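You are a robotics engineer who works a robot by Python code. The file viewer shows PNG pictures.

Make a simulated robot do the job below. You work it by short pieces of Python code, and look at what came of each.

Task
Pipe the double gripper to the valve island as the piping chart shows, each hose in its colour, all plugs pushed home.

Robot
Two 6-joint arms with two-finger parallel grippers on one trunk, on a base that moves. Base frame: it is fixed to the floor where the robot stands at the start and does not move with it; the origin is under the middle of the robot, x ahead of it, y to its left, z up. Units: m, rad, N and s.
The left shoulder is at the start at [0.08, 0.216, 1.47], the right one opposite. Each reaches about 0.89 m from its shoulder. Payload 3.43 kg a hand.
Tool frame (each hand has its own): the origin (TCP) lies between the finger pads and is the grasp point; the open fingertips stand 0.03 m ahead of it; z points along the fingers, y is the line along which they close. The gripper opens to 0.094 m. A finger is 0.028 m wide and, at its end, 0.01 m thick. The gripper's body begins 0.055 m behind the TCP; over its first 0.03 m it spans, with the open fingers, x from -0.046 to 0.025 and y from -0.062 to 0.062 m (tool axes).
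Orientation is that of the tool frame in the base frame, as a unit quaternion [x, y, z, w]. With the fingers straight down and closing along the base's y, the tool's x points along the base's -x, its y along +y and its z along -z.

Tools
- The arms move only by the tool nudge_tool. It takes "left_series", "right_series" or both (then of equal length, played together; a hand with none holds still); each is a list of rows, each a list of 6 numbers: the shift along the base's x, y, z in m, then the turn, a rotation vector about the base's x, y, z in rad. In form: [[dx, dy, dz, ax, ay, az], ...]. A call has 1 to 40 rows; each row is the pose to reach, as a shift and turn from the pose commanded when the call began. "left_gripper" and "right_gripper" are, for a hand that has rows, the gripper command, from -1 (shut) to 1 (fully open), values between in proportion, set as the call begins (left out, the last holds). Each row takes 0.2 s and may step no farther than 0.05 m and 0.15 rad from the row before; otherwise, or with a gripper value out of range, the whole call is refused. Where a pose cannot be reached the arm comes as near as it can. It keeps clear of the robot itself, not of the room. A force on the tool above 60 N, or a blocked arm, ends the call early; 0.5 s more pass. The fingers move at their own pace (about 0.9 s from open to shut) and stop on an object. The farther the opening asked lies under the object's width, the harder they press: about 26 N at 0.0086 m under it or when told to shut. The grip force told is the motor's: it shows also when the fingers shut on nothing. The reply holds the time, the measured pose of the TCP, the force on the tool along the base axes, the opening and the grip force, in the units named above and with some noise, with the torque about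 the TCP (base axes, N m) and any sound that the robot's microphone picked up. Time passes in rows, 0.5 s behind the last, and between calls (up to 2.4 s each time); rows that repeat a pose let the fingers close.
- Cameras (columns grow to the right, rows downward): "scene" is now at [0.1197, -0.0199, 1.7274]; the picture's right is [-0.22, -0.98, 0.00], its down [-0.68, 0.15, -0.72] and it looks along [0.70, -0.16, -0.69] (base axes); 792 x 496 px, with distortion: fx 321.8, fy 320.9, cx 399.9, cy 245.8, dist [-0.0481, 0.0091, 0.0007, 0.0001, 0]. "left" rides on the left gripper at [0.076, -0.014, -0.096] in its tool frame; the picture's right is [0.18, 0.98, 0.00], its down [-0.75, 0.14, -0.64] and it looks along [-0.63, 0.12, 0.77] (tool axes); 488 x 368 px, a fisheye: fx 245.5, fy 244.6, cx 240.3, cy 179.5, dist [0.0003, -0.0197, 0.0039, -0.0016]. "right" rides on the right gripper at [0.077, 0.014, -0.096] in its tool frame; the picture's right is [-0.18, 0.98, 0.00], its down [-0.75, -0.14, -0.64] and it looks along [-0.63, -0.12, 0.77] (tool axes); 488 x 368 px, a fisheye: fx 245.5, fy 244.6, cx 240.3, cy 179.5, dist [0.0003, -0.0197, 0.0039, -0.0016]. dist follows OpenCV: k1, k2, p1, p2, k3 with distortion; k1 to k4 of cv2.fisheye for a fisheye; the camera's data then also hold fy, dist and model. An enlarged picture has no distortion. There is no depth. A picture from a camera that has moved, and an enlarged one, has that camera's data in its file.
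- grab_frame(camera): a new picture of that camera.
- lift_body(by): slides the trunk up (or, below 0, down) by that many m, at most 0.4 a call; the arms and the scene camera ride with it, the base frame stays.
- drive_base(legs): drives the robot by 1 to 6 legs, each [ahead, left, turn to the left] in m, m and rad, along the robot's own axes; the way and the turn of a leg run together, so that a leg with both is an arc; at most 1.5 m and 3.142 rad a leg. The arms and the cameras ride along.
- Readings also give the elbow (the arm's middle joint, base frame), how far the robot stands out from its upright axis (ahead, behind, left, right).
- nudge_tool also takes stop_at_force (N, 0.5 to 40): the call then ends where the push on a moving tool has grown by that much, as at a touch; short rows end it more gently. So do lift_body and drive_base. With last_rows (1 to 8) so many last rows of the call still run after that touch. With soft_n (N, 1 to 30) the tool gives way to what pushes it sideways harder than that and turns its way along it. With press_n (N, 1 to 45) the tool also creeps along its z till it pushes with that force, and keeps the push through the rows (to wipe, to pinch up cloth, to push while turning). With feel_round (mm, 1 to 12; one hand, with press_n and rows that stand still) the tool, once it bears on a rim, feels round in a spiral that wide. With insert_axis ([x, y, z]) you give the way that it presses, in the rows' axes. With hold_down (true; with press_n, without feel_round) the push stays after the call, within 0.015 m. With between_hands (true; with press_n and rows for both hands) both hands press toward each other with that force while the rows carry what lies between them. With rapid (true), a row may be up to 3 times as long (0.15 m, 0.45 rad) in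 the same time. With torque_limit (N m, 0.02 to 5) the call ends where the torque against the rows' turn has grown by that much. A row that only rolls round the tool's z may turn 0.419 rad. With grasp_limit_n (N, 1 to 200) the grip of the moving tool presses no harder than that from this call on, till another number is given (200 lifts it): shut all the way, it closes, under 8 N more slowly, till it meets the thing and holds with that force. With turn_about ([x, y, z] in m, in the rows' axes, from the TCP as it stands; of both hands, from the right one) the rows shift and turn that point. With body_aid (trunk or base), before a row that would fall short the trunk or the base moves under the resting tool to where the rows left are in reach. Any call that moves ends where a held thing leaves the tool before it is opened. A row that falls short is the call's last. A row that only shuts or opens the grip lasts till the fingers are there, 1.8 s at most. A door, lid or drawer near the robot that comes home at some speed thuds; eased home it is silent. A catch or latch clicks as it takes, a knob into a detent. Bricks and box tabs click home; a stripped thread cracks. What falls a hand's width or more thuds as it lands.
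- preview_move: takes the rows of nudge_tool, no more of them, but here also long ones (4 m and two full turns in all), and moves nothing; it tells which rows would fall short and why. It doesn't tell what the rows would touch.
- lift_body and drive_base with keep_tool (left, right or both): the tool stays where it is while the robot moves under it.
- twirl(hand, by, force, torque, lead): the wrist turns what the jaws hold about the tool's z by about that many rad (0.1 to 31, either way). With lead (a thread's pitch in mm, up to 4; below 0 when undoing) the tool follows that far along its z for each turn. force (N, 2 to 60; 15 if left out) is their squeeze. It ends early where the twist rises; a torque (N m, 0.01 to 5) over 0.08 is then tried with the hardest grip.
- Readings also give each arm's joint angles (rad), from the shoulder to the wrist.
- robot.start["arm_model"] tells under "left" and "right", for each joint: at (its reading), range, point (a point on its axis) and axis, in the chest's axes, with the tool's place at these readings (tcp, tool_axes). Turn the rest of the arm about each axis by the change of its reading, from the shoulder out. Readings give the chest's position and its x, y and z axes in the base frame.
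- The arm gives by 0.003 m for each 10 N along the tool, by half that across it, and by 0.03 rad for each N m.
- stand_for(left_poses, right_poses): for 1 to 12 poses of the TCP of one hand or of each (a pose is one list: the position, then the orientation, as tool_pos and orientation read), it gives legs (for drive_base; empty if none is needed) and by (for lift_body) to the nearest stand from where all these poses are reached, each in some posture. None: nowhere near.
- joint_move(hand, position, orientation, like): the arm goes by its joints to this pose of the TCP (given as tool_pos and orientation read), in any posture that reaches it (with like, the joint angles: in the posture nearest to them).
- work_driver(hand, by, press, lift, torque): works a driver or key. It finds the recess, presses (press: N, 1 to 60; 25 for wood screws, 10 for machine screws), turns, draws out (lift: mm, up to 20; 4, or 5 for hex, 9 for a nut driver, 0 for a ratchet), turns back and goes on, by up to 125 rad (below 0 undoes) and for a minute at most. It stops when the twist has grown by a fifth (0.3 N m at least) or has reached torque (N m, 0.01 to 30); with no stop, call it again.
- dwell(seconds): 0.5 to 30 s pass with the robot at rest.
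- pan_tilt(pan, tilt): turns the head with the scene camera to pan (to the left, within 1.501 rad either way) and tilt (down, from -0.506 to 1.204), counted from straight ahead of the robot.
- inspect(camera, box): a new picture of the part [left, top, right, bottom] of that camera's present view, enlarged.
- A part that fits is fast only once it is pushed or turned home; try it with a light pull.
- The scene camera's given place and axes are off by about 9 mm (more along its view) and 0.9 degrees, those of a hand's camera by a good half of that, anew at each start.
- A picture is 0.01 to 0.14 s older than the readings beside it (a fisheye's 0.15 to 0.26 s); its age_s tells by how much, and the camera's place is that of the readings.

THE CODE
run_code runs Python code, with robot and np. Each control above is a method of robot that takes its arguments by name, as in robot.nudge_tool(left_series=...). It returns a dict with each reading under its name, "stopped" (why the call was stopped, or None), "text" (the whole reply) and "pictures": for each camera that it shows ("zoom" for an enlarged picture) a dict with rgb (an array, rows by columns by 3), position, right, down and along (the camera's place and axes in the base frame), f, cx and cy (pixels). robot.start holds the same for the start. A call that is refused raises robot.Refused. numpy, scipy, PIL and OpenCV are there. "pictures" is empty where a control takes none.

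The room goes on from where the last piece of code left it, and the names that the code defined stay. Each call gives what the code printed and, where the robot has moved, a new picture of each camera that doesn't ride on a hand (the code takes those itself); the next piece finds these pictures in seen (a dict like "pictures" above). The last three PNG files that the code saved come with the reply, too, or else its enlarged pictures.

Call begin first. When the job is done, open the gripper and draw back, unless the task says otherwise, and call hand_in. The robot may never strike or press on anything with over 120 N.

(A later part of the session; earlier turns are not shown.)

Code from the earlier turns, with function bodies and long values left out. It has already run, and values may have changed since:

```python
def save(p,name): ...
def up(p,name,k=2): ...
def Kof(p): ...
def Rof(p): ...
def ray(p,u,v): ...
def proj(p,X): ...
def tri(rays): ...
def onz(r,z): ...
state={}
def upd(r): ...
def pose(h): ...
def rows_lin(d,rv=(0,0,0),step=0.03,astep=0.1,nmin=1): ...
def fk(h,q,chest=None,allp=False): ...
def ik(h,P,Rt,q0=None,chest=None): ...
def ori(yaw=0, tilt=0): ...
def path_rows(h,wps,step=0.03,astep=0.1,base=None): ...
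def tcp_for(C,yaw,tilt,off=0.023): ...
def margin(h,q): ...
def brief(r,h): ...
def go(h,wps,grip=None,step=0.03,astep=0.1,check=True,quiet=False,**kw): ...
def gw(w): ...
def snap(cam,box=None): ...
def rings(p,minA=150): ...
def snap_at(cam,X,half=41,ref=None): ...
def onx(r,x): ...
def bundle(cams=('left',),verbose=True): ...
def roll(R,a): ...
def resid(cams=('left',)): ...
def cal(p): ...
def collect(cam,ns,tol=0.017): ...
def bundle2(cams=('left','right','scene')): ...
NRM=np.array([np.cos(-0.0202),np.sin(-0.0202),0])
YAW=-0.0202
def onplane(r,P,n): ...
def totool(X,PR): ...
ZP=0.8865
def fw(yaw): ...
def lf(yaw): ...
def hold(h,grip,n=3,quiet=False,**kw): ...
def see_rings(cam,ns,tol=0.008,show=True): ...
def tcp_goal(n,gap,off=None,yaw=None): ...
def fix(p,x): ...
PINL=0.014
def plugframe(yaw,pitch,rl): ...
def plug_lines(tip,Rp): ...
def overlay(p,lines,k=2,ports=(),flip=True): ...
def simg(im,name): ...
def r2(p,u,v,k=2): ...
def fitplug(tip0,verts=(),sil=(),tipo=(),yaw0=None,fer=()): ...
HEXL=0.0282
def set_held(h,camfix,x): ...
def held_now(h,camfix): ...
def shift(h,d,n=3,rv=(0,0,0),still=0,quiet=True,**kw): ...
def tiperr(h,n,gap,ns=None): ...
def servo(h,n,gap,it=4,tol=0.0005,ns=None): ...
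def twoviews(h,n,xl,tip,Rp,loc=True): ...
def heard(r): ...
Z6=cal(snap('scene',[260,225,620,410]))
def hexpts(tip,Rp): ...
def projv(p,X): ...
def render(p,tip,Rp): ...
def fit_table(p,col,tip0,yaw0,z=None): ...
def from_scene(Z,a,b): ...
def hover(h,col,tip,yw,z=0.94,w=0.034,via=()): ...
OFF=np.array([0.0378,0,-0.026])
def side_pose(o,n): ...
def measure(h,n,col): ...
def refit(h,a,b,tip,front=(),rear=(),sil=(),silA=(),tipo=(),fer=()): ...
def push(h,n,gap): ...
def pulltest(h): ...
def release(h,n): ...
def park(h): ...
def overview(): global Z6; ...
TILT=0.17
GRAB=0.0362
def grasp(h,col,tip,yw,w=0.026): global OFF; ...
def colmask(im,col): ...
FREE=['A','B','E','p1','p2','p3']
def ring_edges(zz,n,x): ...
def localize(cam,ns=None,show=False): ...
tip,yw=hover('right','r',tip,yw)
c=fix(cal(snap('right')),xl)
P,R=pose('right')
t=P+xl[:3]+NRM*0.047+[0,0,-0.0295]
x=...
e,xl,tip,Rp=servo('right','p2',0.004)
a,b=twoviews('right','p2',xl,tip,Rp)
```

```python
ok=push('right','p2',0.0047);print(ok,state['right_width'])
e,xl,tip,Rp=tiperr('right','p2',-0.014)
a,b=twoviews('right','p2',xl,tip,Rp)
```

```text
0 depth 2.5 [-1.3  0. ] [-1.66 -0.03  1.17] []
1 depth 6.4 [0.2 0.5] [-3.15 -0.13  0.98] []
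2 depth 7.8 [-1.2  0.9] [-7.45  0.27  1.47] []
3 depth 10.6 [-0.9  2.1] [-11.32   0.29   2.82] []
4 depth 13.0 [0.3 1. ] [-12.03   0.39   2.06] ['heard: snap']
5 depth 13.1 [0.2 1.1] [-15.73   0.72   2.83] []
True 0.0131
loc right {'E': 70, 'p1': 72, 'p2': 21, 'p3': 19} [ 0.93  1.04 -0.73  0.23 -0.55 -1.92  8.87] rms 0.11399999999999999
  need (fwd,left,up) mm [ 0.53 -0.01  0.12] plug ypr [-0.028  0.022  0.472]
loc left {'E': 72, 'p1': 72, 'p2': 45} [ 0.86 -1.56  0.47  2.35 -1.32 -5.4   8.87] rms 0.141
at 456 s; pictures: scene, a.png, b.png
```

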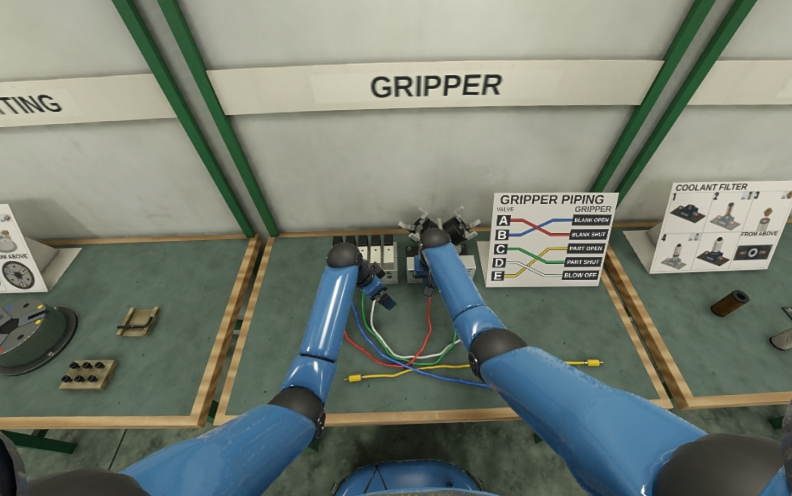

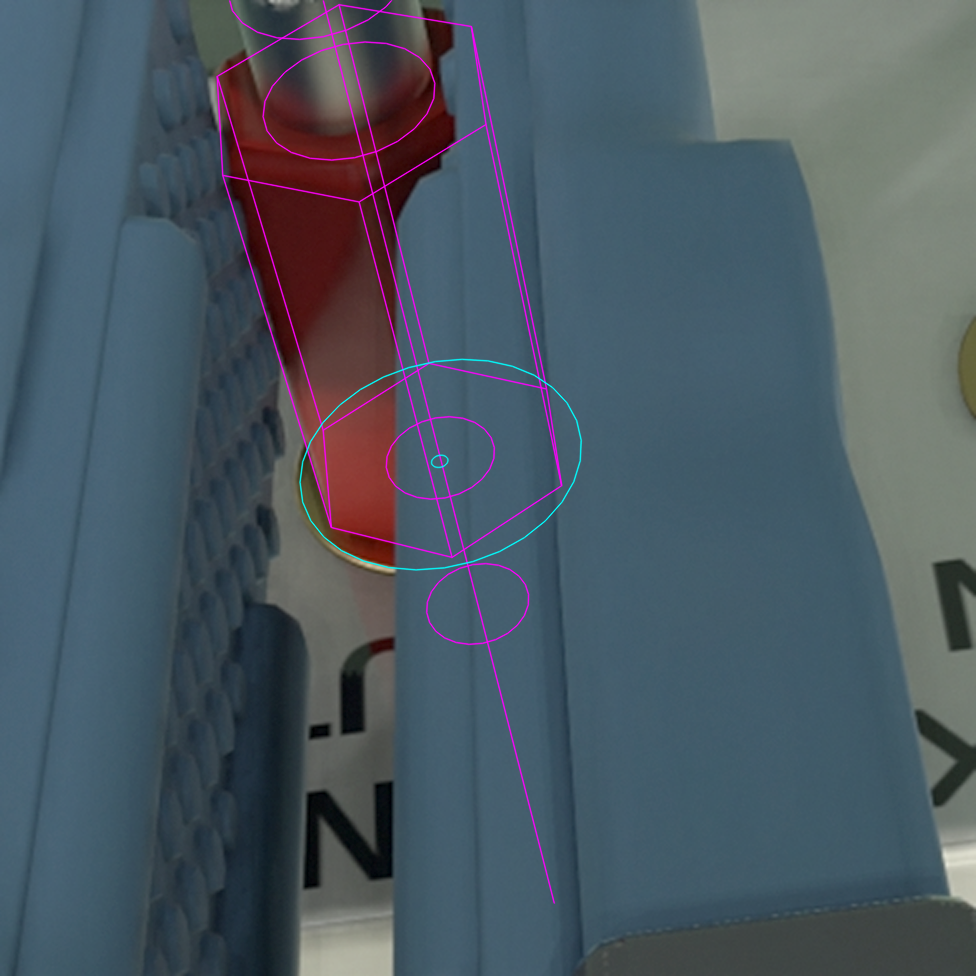

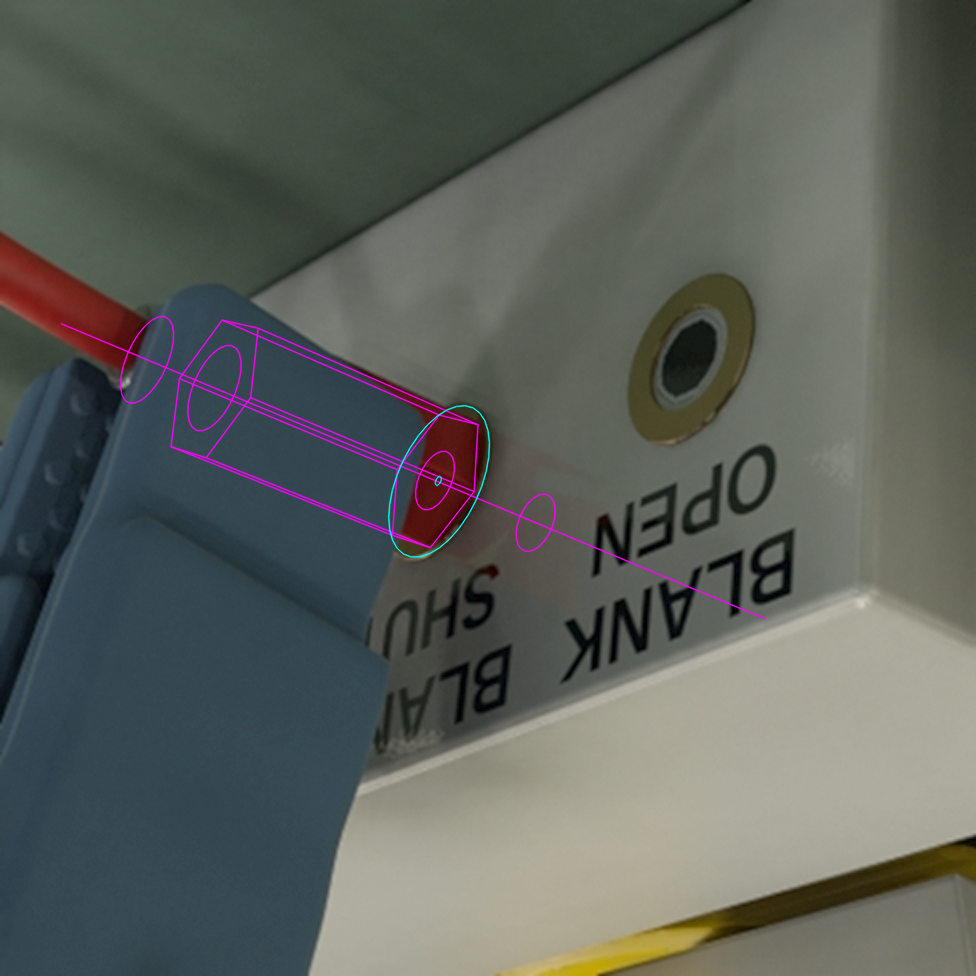

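```python
if pulltest('right'):
    FREE.remove('p2');release('right','p2');park('right');park('left');overview()
```

```text
pull [7.12, -0.5, -0.64] moved mm 0.53 []
unloaded [-2.08, 0.33, 1.91]
at 472 s; pictures: scene, a.png, c.png
```

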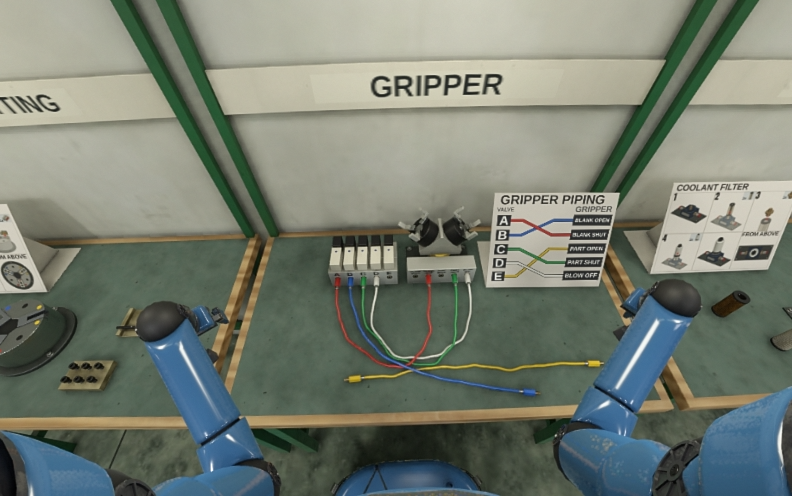

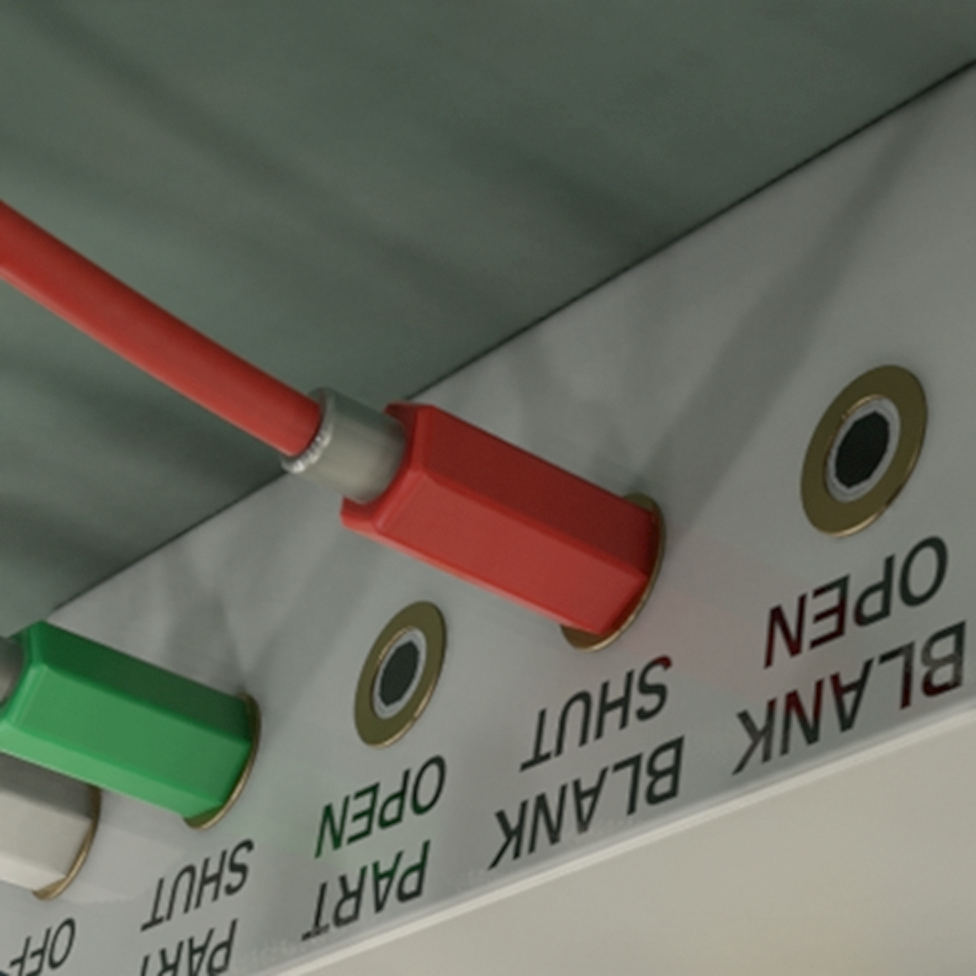

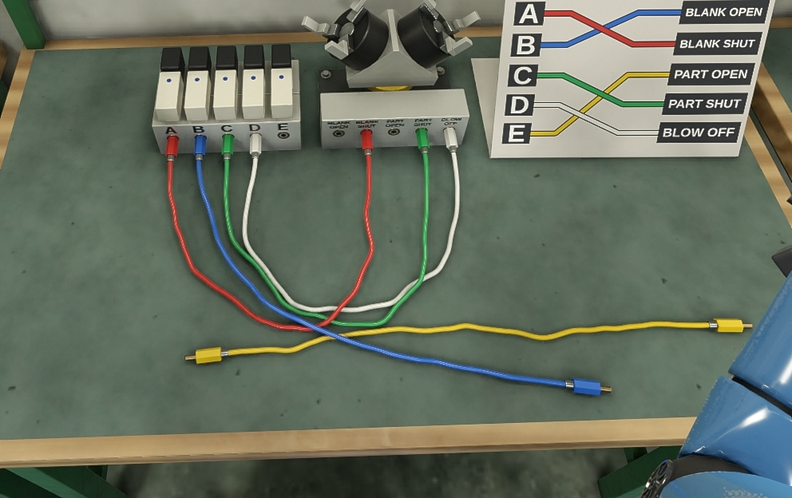

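```python
def grasp(h,col,tip,yw,w=0.028):
    tipH=tip.copy()
    T=tip-fw(yw)*GRAB;T[2]=0.928;Rt=ori(yw,TILT)
    go(h,[(T,Rt,3)],grip=gw(w),quiet=True)
    T[2]=0.9150
    r=go(h,[(T,Rt,6)],stop_at_force=3,quiet=True)
    def look():
        nonlocal tip,yw
        upd(robot.dwell(seconds=0.5))
        zz=cal(snap_at(h,tip-fw(yw)*0.028,half=55)); tip,yw=fit_table(zz,col,tip,yw)
        simg(overlay(zz,plug_lines(tip,plugframe(yw,0,0))),'b.png')
        P,R=pose(h); d=tip-P; e=np.array([d@fw(yw)-GRAB,d@lf(yw),0]); print('  err mm',(e*1000).round(1),'z',P[2],'F',state[h+'_mean force'])
        assert np.linalg.norm(tip-tipH)<0.005,'fit lost'
        assert not(P[2]>0.9135 and state[h+'_mean force'][2]>1.2),'early touch'
        return d,e
    d,e=look()
    dd=0.5*(fw(yw)*e[0]+lf(yw)*e[1])
    rows=[[float(v) for v in np.r_[dd*min(1,i/2)+[0,0,-0.001*i],0,0,0]] for i in range(1,9)]
    r=upd(robot.nudge_tool(**{h+'_series':rows},stop_at_force=2)); print('touch',r[h+'_tool_pos'],r[h+'_wrist_force'],bool(r['stopped']))
    d,e=look()
    if pose(h)[0][2]>0.9128 and state[h+'_mean force'][2]<0.7:
        r=shift(h,[0,0,-0.004],n=4,stop_at_force=2.5); d,e=look()
    if not(-0.002<e[0]<0.003) or abs(e[1])>0.0025:
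        shift(h,0.5*(fw(yw)*e[0]+lf(yw)*e[1]),n=2); d,e=look()
    assert pose(h)[0][2]<0.9132
    hold(h,-1,5)
    P1,R1=pose(h); f_=R1.apply([-1,0,0]); y1=np.arctan2(f_[1],f_[0])
    t1=P1+fw(y1)*(d@fw(yw)); t1[2]=ZP
    c=cal(snap(h)); set_held(h,c,np.r_[t1,y1,0,0])
    global OFF
    OFF=np.array([d@fw(yw),0,ZP-P1[2]+0.0005])
    go(h,[(P1+[0,0,0.008],R1,3),(P1+[0,0,0.03],R1,3)],quiet=True)
    c=cal(snap(h)); t,Rp=held_now(h,c); zz=cal(snap_at(h,t-fw(y1)*0.022))
    simg(overlay(zz,plug_lines(t,Rp)),'a.png'); print('width',state[h+'_width'],OFF)
    assert 0.012<state[h+'_width']<0.017
tip,yw=from_scene(Z6,(185,358),(229,353));print(tip,np.degrees(yw))
for zt in (0.912,0.94,0.975):
    T=tip-fw(yw)*GRAB;T[2]=zt;print(ik('left',T,ori(yw,TILT)))
tip,yw=hover('left','y',tip,yw,via=[([0.58,0.22,0.99],ori(1.1,0.3))])
```

```text
[0.5466 0.1009 0.8865] 93.36770611975466
(array([-0.4222, -0.0734,  0.    ,  1.6923, -0.1518, -1.6969,  2.0387]), 2.2914228687608667e-10)
(array([-0.4222, -0.0752,  0.    ,  1.7818, -0.1541, -1.7836,  2.0251]), 6.776070401856404e-11)
(array([-0.4222, -0.068 ,  0.    ,  1.8843, -0.1588, -1.8918,  2.0074]), 1.997737164459794e-11)
plug tip [0.5481 0.0993 0.8865] yaw 93.8 score 0.8
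at 476 s; pictures: scene, a.png, b.png
```

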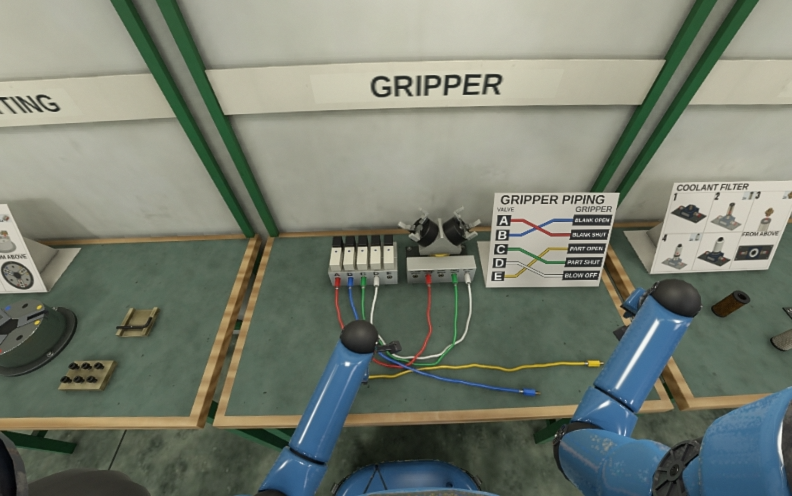

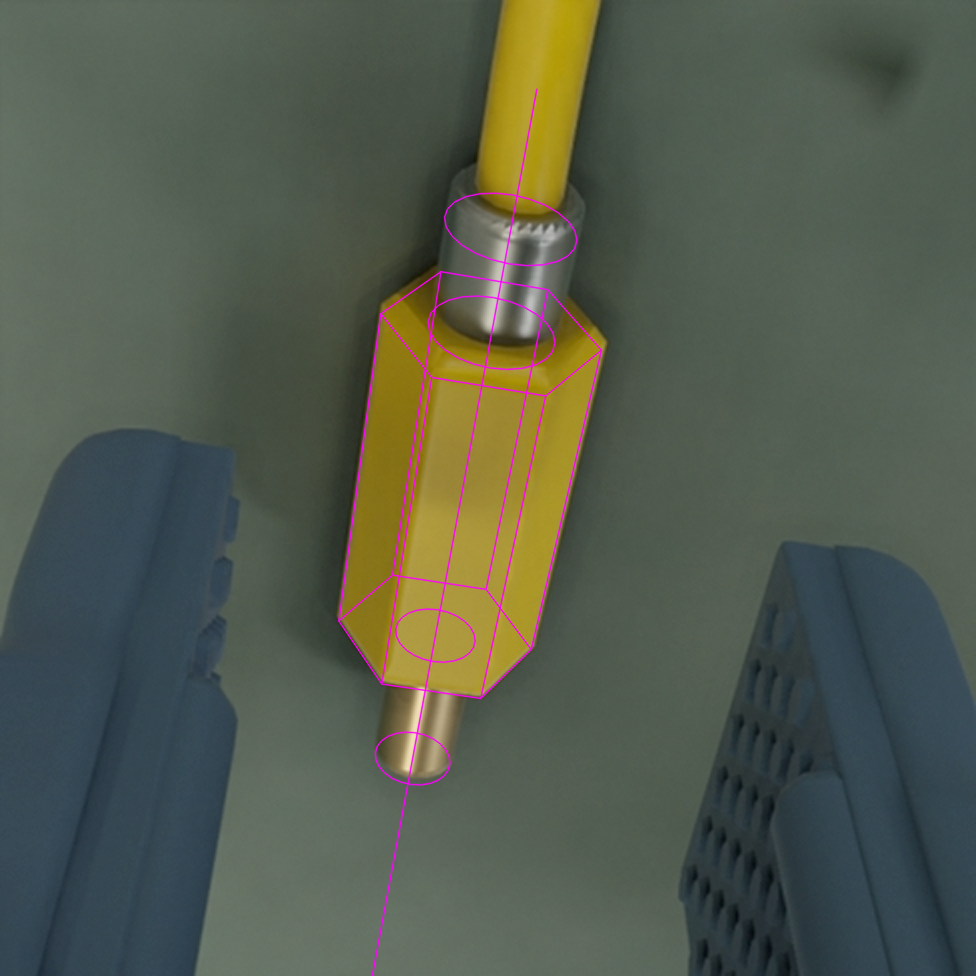

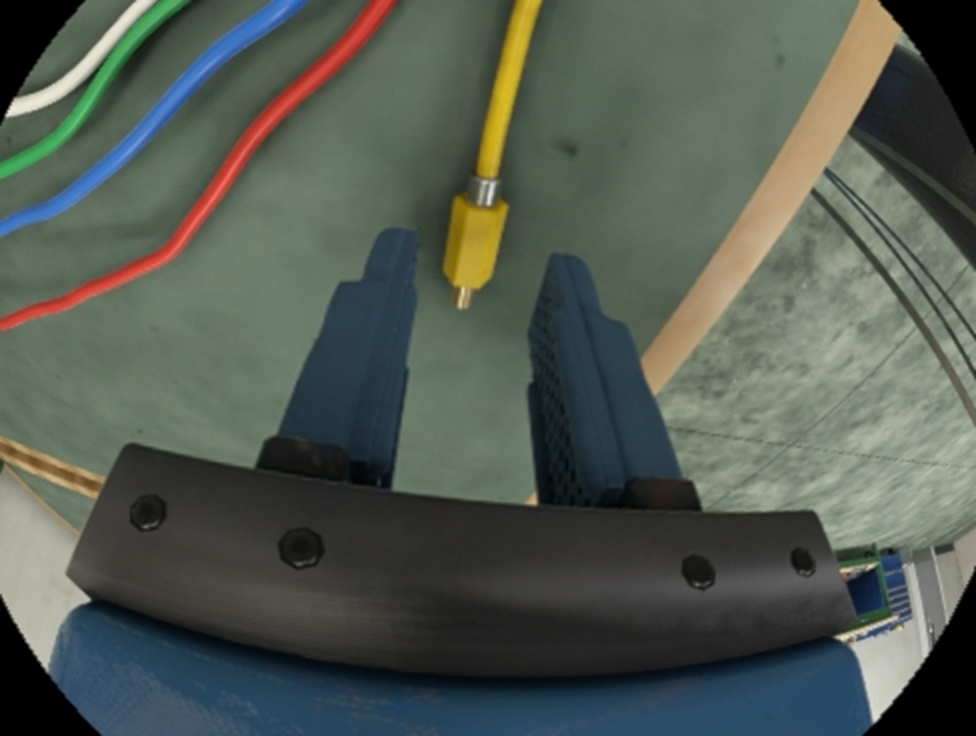

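```python
grasp('left','y',tip,yw)
```

```text
plug tip [0.5474 0.1009 0.8865] yaw 94.0 score 0.74
  err mm [ 1.2 -0.2  0. ] z 0.9149 F [-0.2, 0.14, 0.2]
touch [0.5504, 0.0633, 0.9116] [0.4, 0.5, 0.2] True
plug tip [0.5487 0.1013 0.8865] yaw 93.7 score 0.73
  err mm [ 1.8 -0.8  0. ] z 0.9116 F [-0.55, 0.14, 0.67]
left t 482.8 pos [0.5505, 0.0634, 0.9116] q [0.727, -0.681, -0.058, -0.057] F [0.2, -0.6, 0.6] w 0.0147 g 26.5 stopped: None
width 0.0147 [ 0.038   0.     -0.0246]
at 484 s; pictures: scene, b.png, a.png
```

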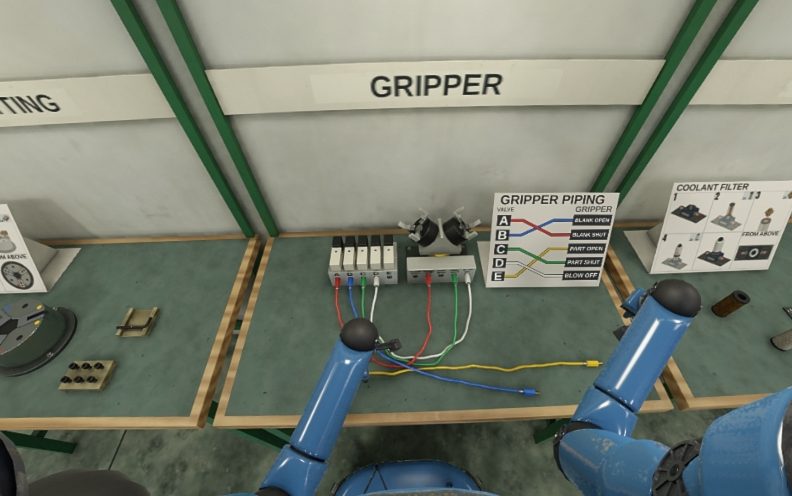

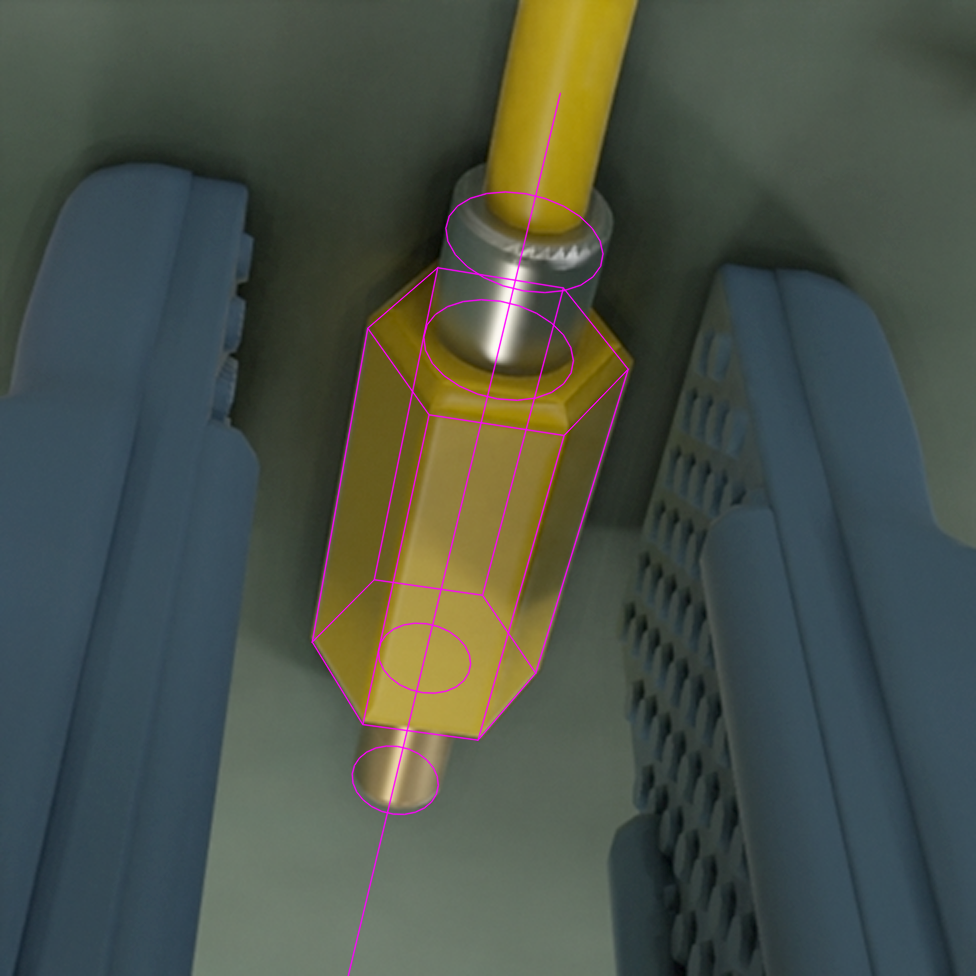

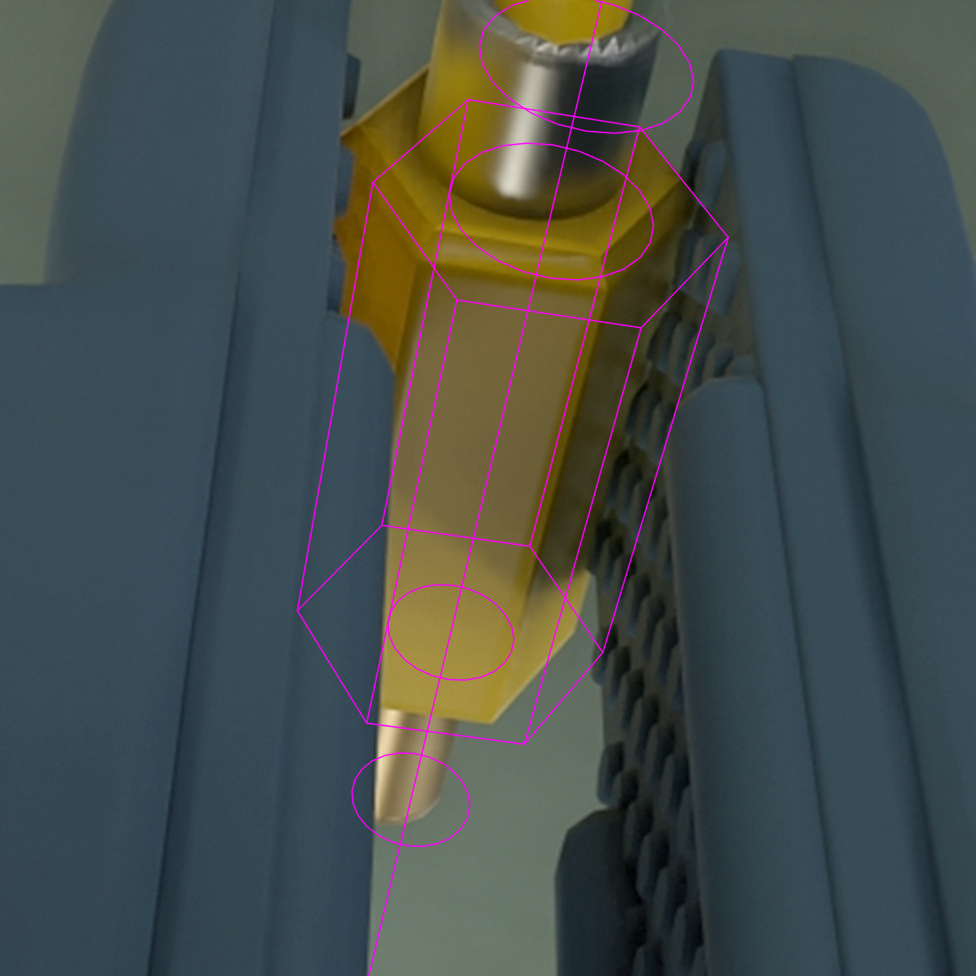

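```python
go('left',[([0.56,0.06,0.975],ori(1.45,TILT+0.03)),([0.64,0.03,1.0],ori(0.8,TILT+0.1)),([0.73,-0.02,0.99],ori(0.15,TILT+0.03)),([0.76,-0.027,0.965],ori(YAW,TILT)),(tcp_goal('E',0.028),ori(YAW,TILT),3)],astep=0.08,step=0.015)
overview()
go('right',[([0.68,-0.38,1.04],ori(0.1,0.4)),side_pose('right','E')],grip=1)
a,b,tip,Rp=measure('left','E','y')
```

```text
left t 490.2 pos [0.7743, -0.0248, 0.9442] q [0.008, 0.996, -0.003, 0.087] F [-0.8, -0.1, -0.9] w 0.0147 g 26.4 stopped: None
right t 495.8 pos [0.752, -0.18, 0.9992] q [-0.472, 0.864, 0.083, 0.155] F [0.4, -0.8, 0.0] w 0.0943 g 0.0 stopped: None
loc left {'E': 26, 'p1': 72} [ 0.46 -0.96 -0.08 -0.8  -0.18  0.18  8.81] rms 0.033
loc right {'E': 72, 'p1': 70, 'p3': 61} [-0.75  0.66  0.1   0.66  0.15 -0.5   8.77] rms 0.093
tip-port [-27.1595   2.6248  -2.2398] [-0.0151 -0.0126 -0.0014]
at 497 s; pictures: scene, c.png, a.png, b.png
```

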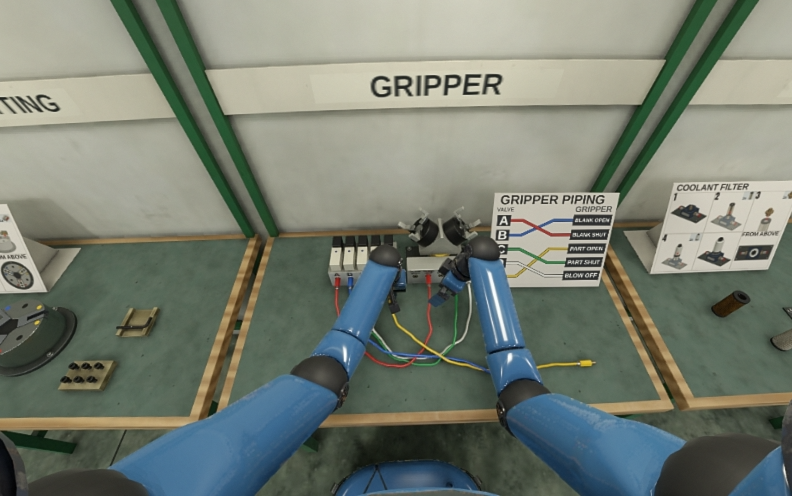

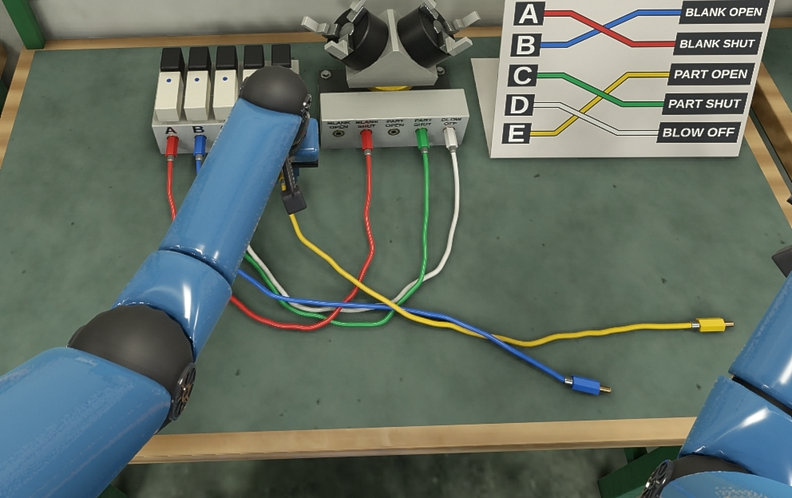

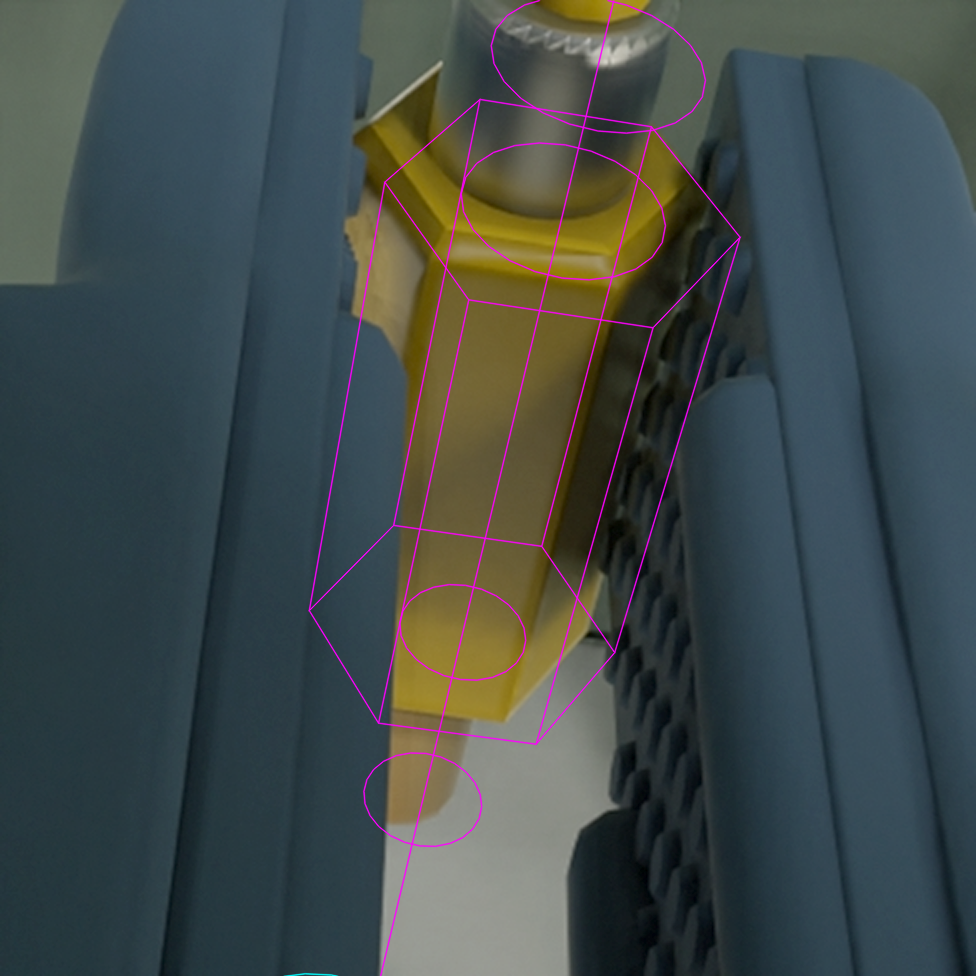

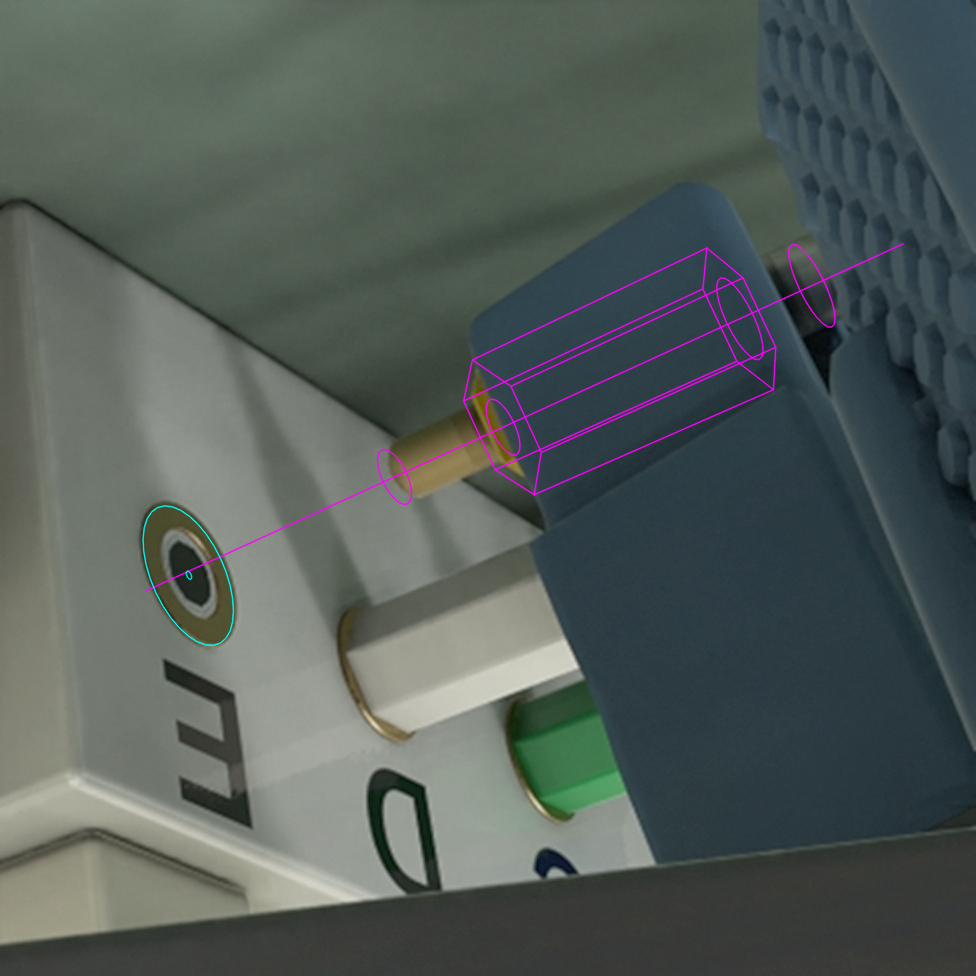

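```python
x=refit('left',a,b,tip,front=[(505,722,60)],rear=[(430,265,120),(620,291,60)],sil=[(415,432),(458,413),(438,490),(482,470)],silA=[(466,742)],tipo=[(389,466)])
print('off',x[:3]-pose('left')[0])
e,xl,tip,Rp=servo('left','E',0.004)
a,b=twoviews('left','E',xl,tip,Rp)
```

```text
tip [ 0.8111 -0.0271  0.9205] ypr [-0.013   0.0248 -0.0188] res [-0.06  0.13 -0.05 -0.02 -0.02 -0.02  0.03 -0.01  0.03  0.12 -0.05  0.05  0.1   0.04 -0.06] sd [0.0002 0.0002 0.0001 0.0049 0.0056 0.024 ]
off [ 0.0386 -0.0028 -0.0244]
loc left {'E': 25, 'p1': 72} [ 0.62 -0.73 -0.18 -0.73 -0.17  0.27  8.81] rms 0.033
  need (fwd,left,up) mm [25.2  -0.26  1.1 ] plug ypr [-0.013 -0.025 -0.019]
loc left {'E': 29, 'p1': 72} [ 0.79 -0.19 -0.39 -0.01 -0.25  0.12  8.82] rms 0.036
  need (fwd,left,up) mm [ 0.33  0.52 -0.37] plug ypr [-0.012 -0.024 -0.018]
loc left {'E': 27, 'p1': 72} [ 0.01 -0.42 -1.19 -0.79  0.16  0.54  8.83] rms 0.039
  need (fwd,left,up) mm [ 0.02 -0.54  0.24] plug ypr [-0.012 -0.021 -0.018]
loc left {'E': 29, 'p1': 72} [-0.07 -0.48 -1.48 -0.15  0.26  0.04  8.82] rms 0.039
  need (fwd,left,up) mm [-0.28  0.63 -0.35] plug ypr [-0.014 -0.023 -0.019]
loc right {'E': 64, 'p1': 69, 'p3': 61} [-0.68  0.71 -0.26  0.33  0.21 -0.65  8.79] rms 0.069
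at 501 s; pictures: scene, a.png, b.png
```

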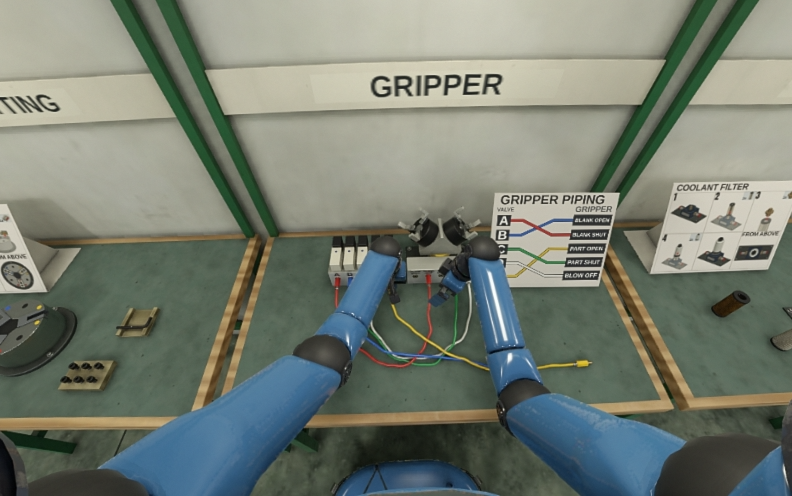

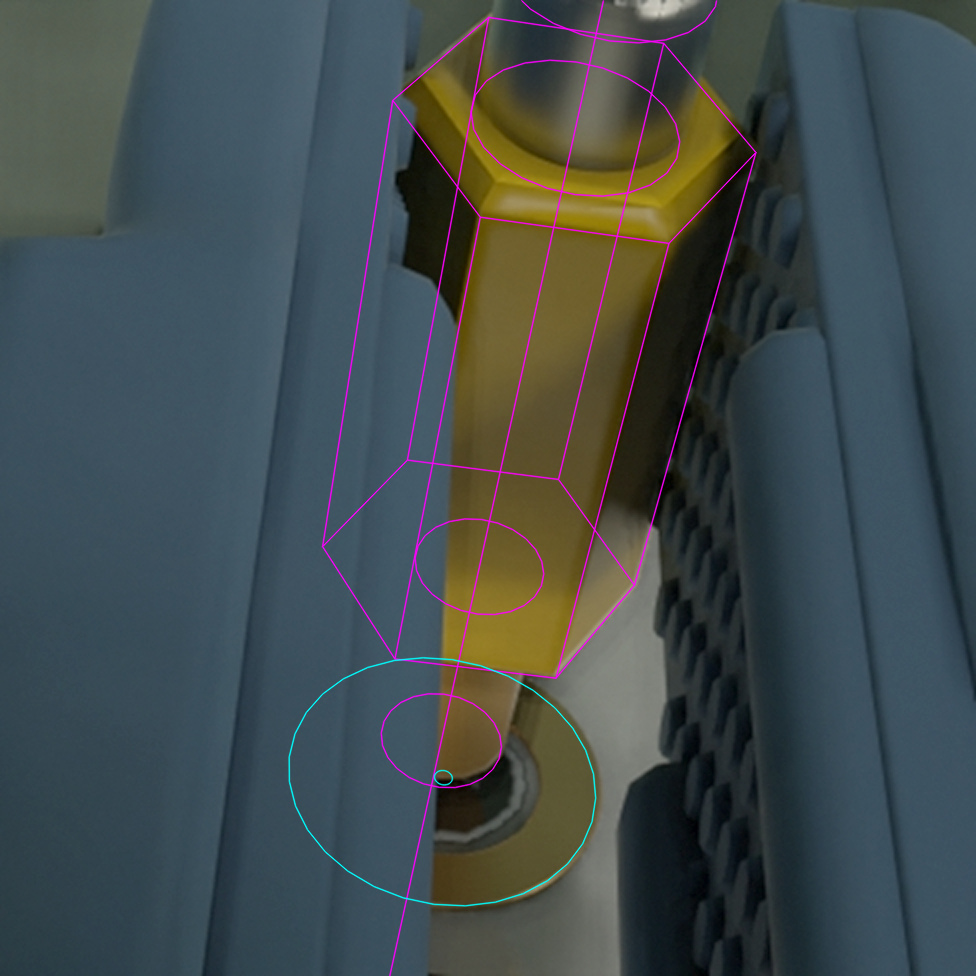

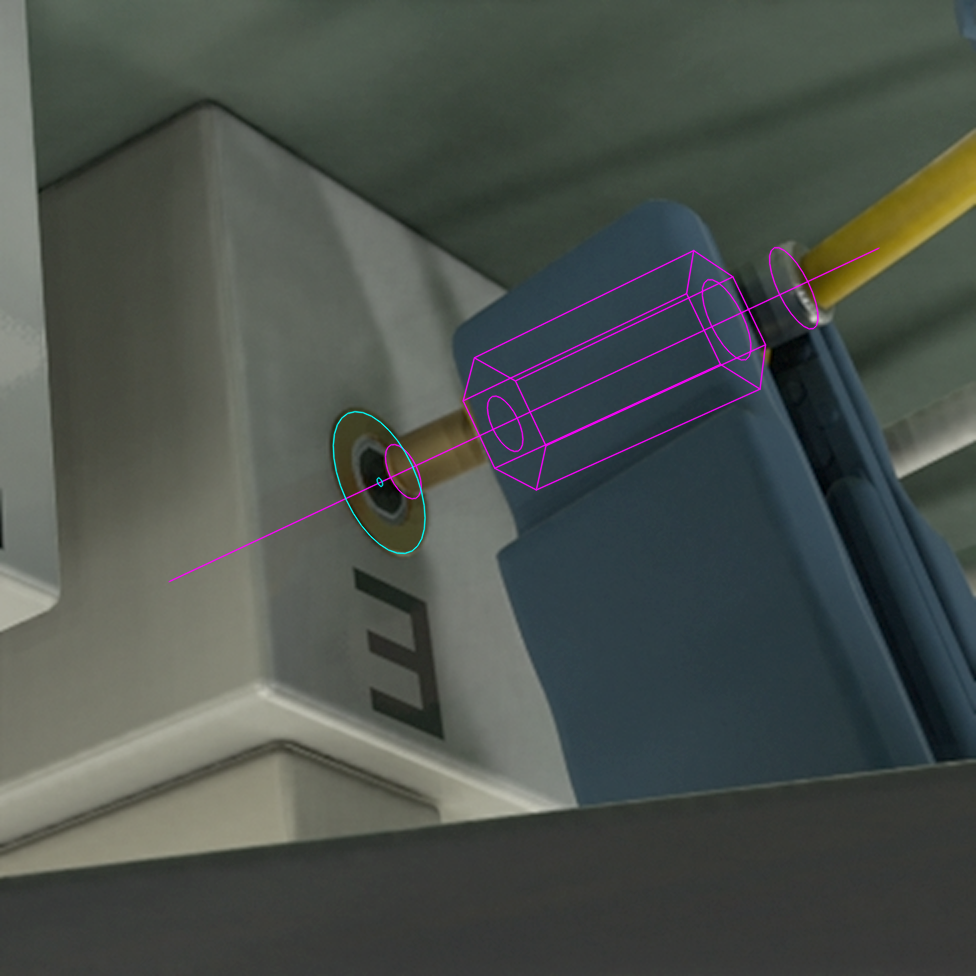

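```python
shift('left',[0,0.0003,-0.0002],n=1)
ok=push('left','E',0.0037);print(ok)
if ok and pulltest('left'):
    FREE.remove('E');release('left','E');park('right');park('left');overview()
```

```text
0 depth 3.2 [-1.5  0.7] [-3.11  0.39  1.1 ] []
1 depth 7.8 [-1.9 -0.1] [-3.82  0.14  1.24] []
2 depth 8.5 [-1.   1.4] [-8.33  0.37  2.03] []
3 depth 14.0 [-1.4  0.7] [-8.85  0.28  2.45] ['heard: snap']
4 depth 14.5 [-1.9  1.6] [-10.81   0.2    2.51] []
5 depth 14.7 [-1.9  1.7] [-16.12   0.54   3.51] []
True
pull [5.75, -0.02, 0.48] moved mm -0.7 []
unloaded [-2.52, 0.58, 1.84]
at 527 s; pictures: scene, a.png, c.png
```

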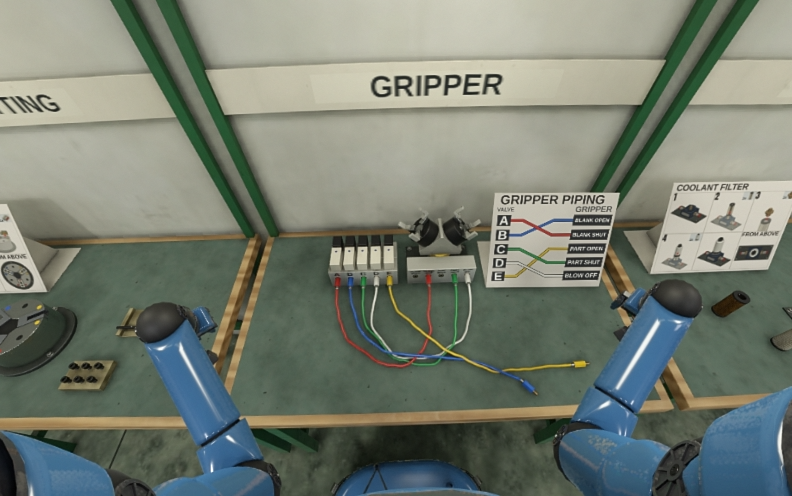

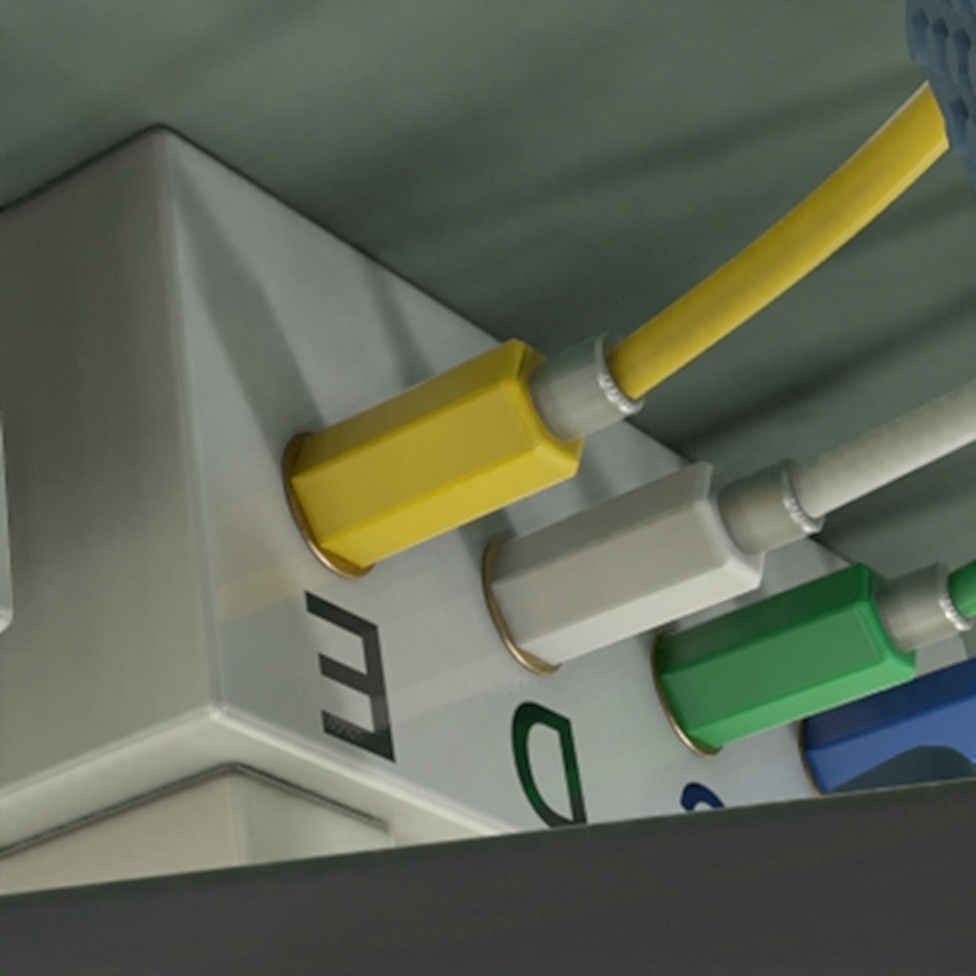

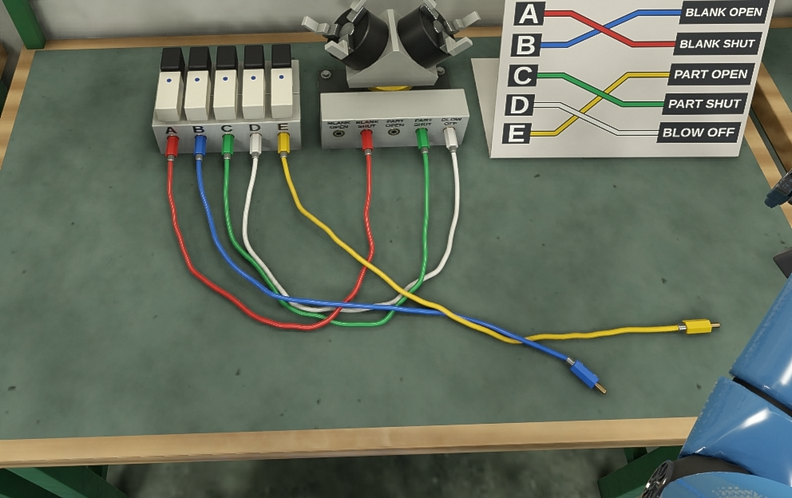

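```python
tip,yw=from_scene(Z6,(605,392),(568,358));print(tip,np.degrees(yw))
for zt in (0.912,0.94,0.975):
    T=tip-fw(yw)*GRAB;T[2]=zt;print(ik('right',T,ori(yw,TILT)))
tip,yw=hover('right','b',tip,yw,via=[([0.56,-0.48,0.99],ori(-1.6,0.3))])
```

```text
[ 0.4829 -0.3933  0.8865] -141.23621389733873
(array([ 0.282 , -0.1544,  0.    ,  1.7699, -0.1401, -1.7126,  2.1699]), 3.5464498921941884e-09)
(array([ 0.282 , -0.1566,  0.    ,  1.8595, -0.1424, -1.7992,  2.1574]), 2.82943294927951e-09)
(array([ 0.282 , -0.1497,  0.    ,  1.9628, -0.147 , -1.9083,  2.1408]), 1.8156016726446468e-09)
plug tip [ 0.4828 -0.3939  0.8865] yaw -139.5 score 0.73
at 532 s; pictures: scene, a.png, b.png
```

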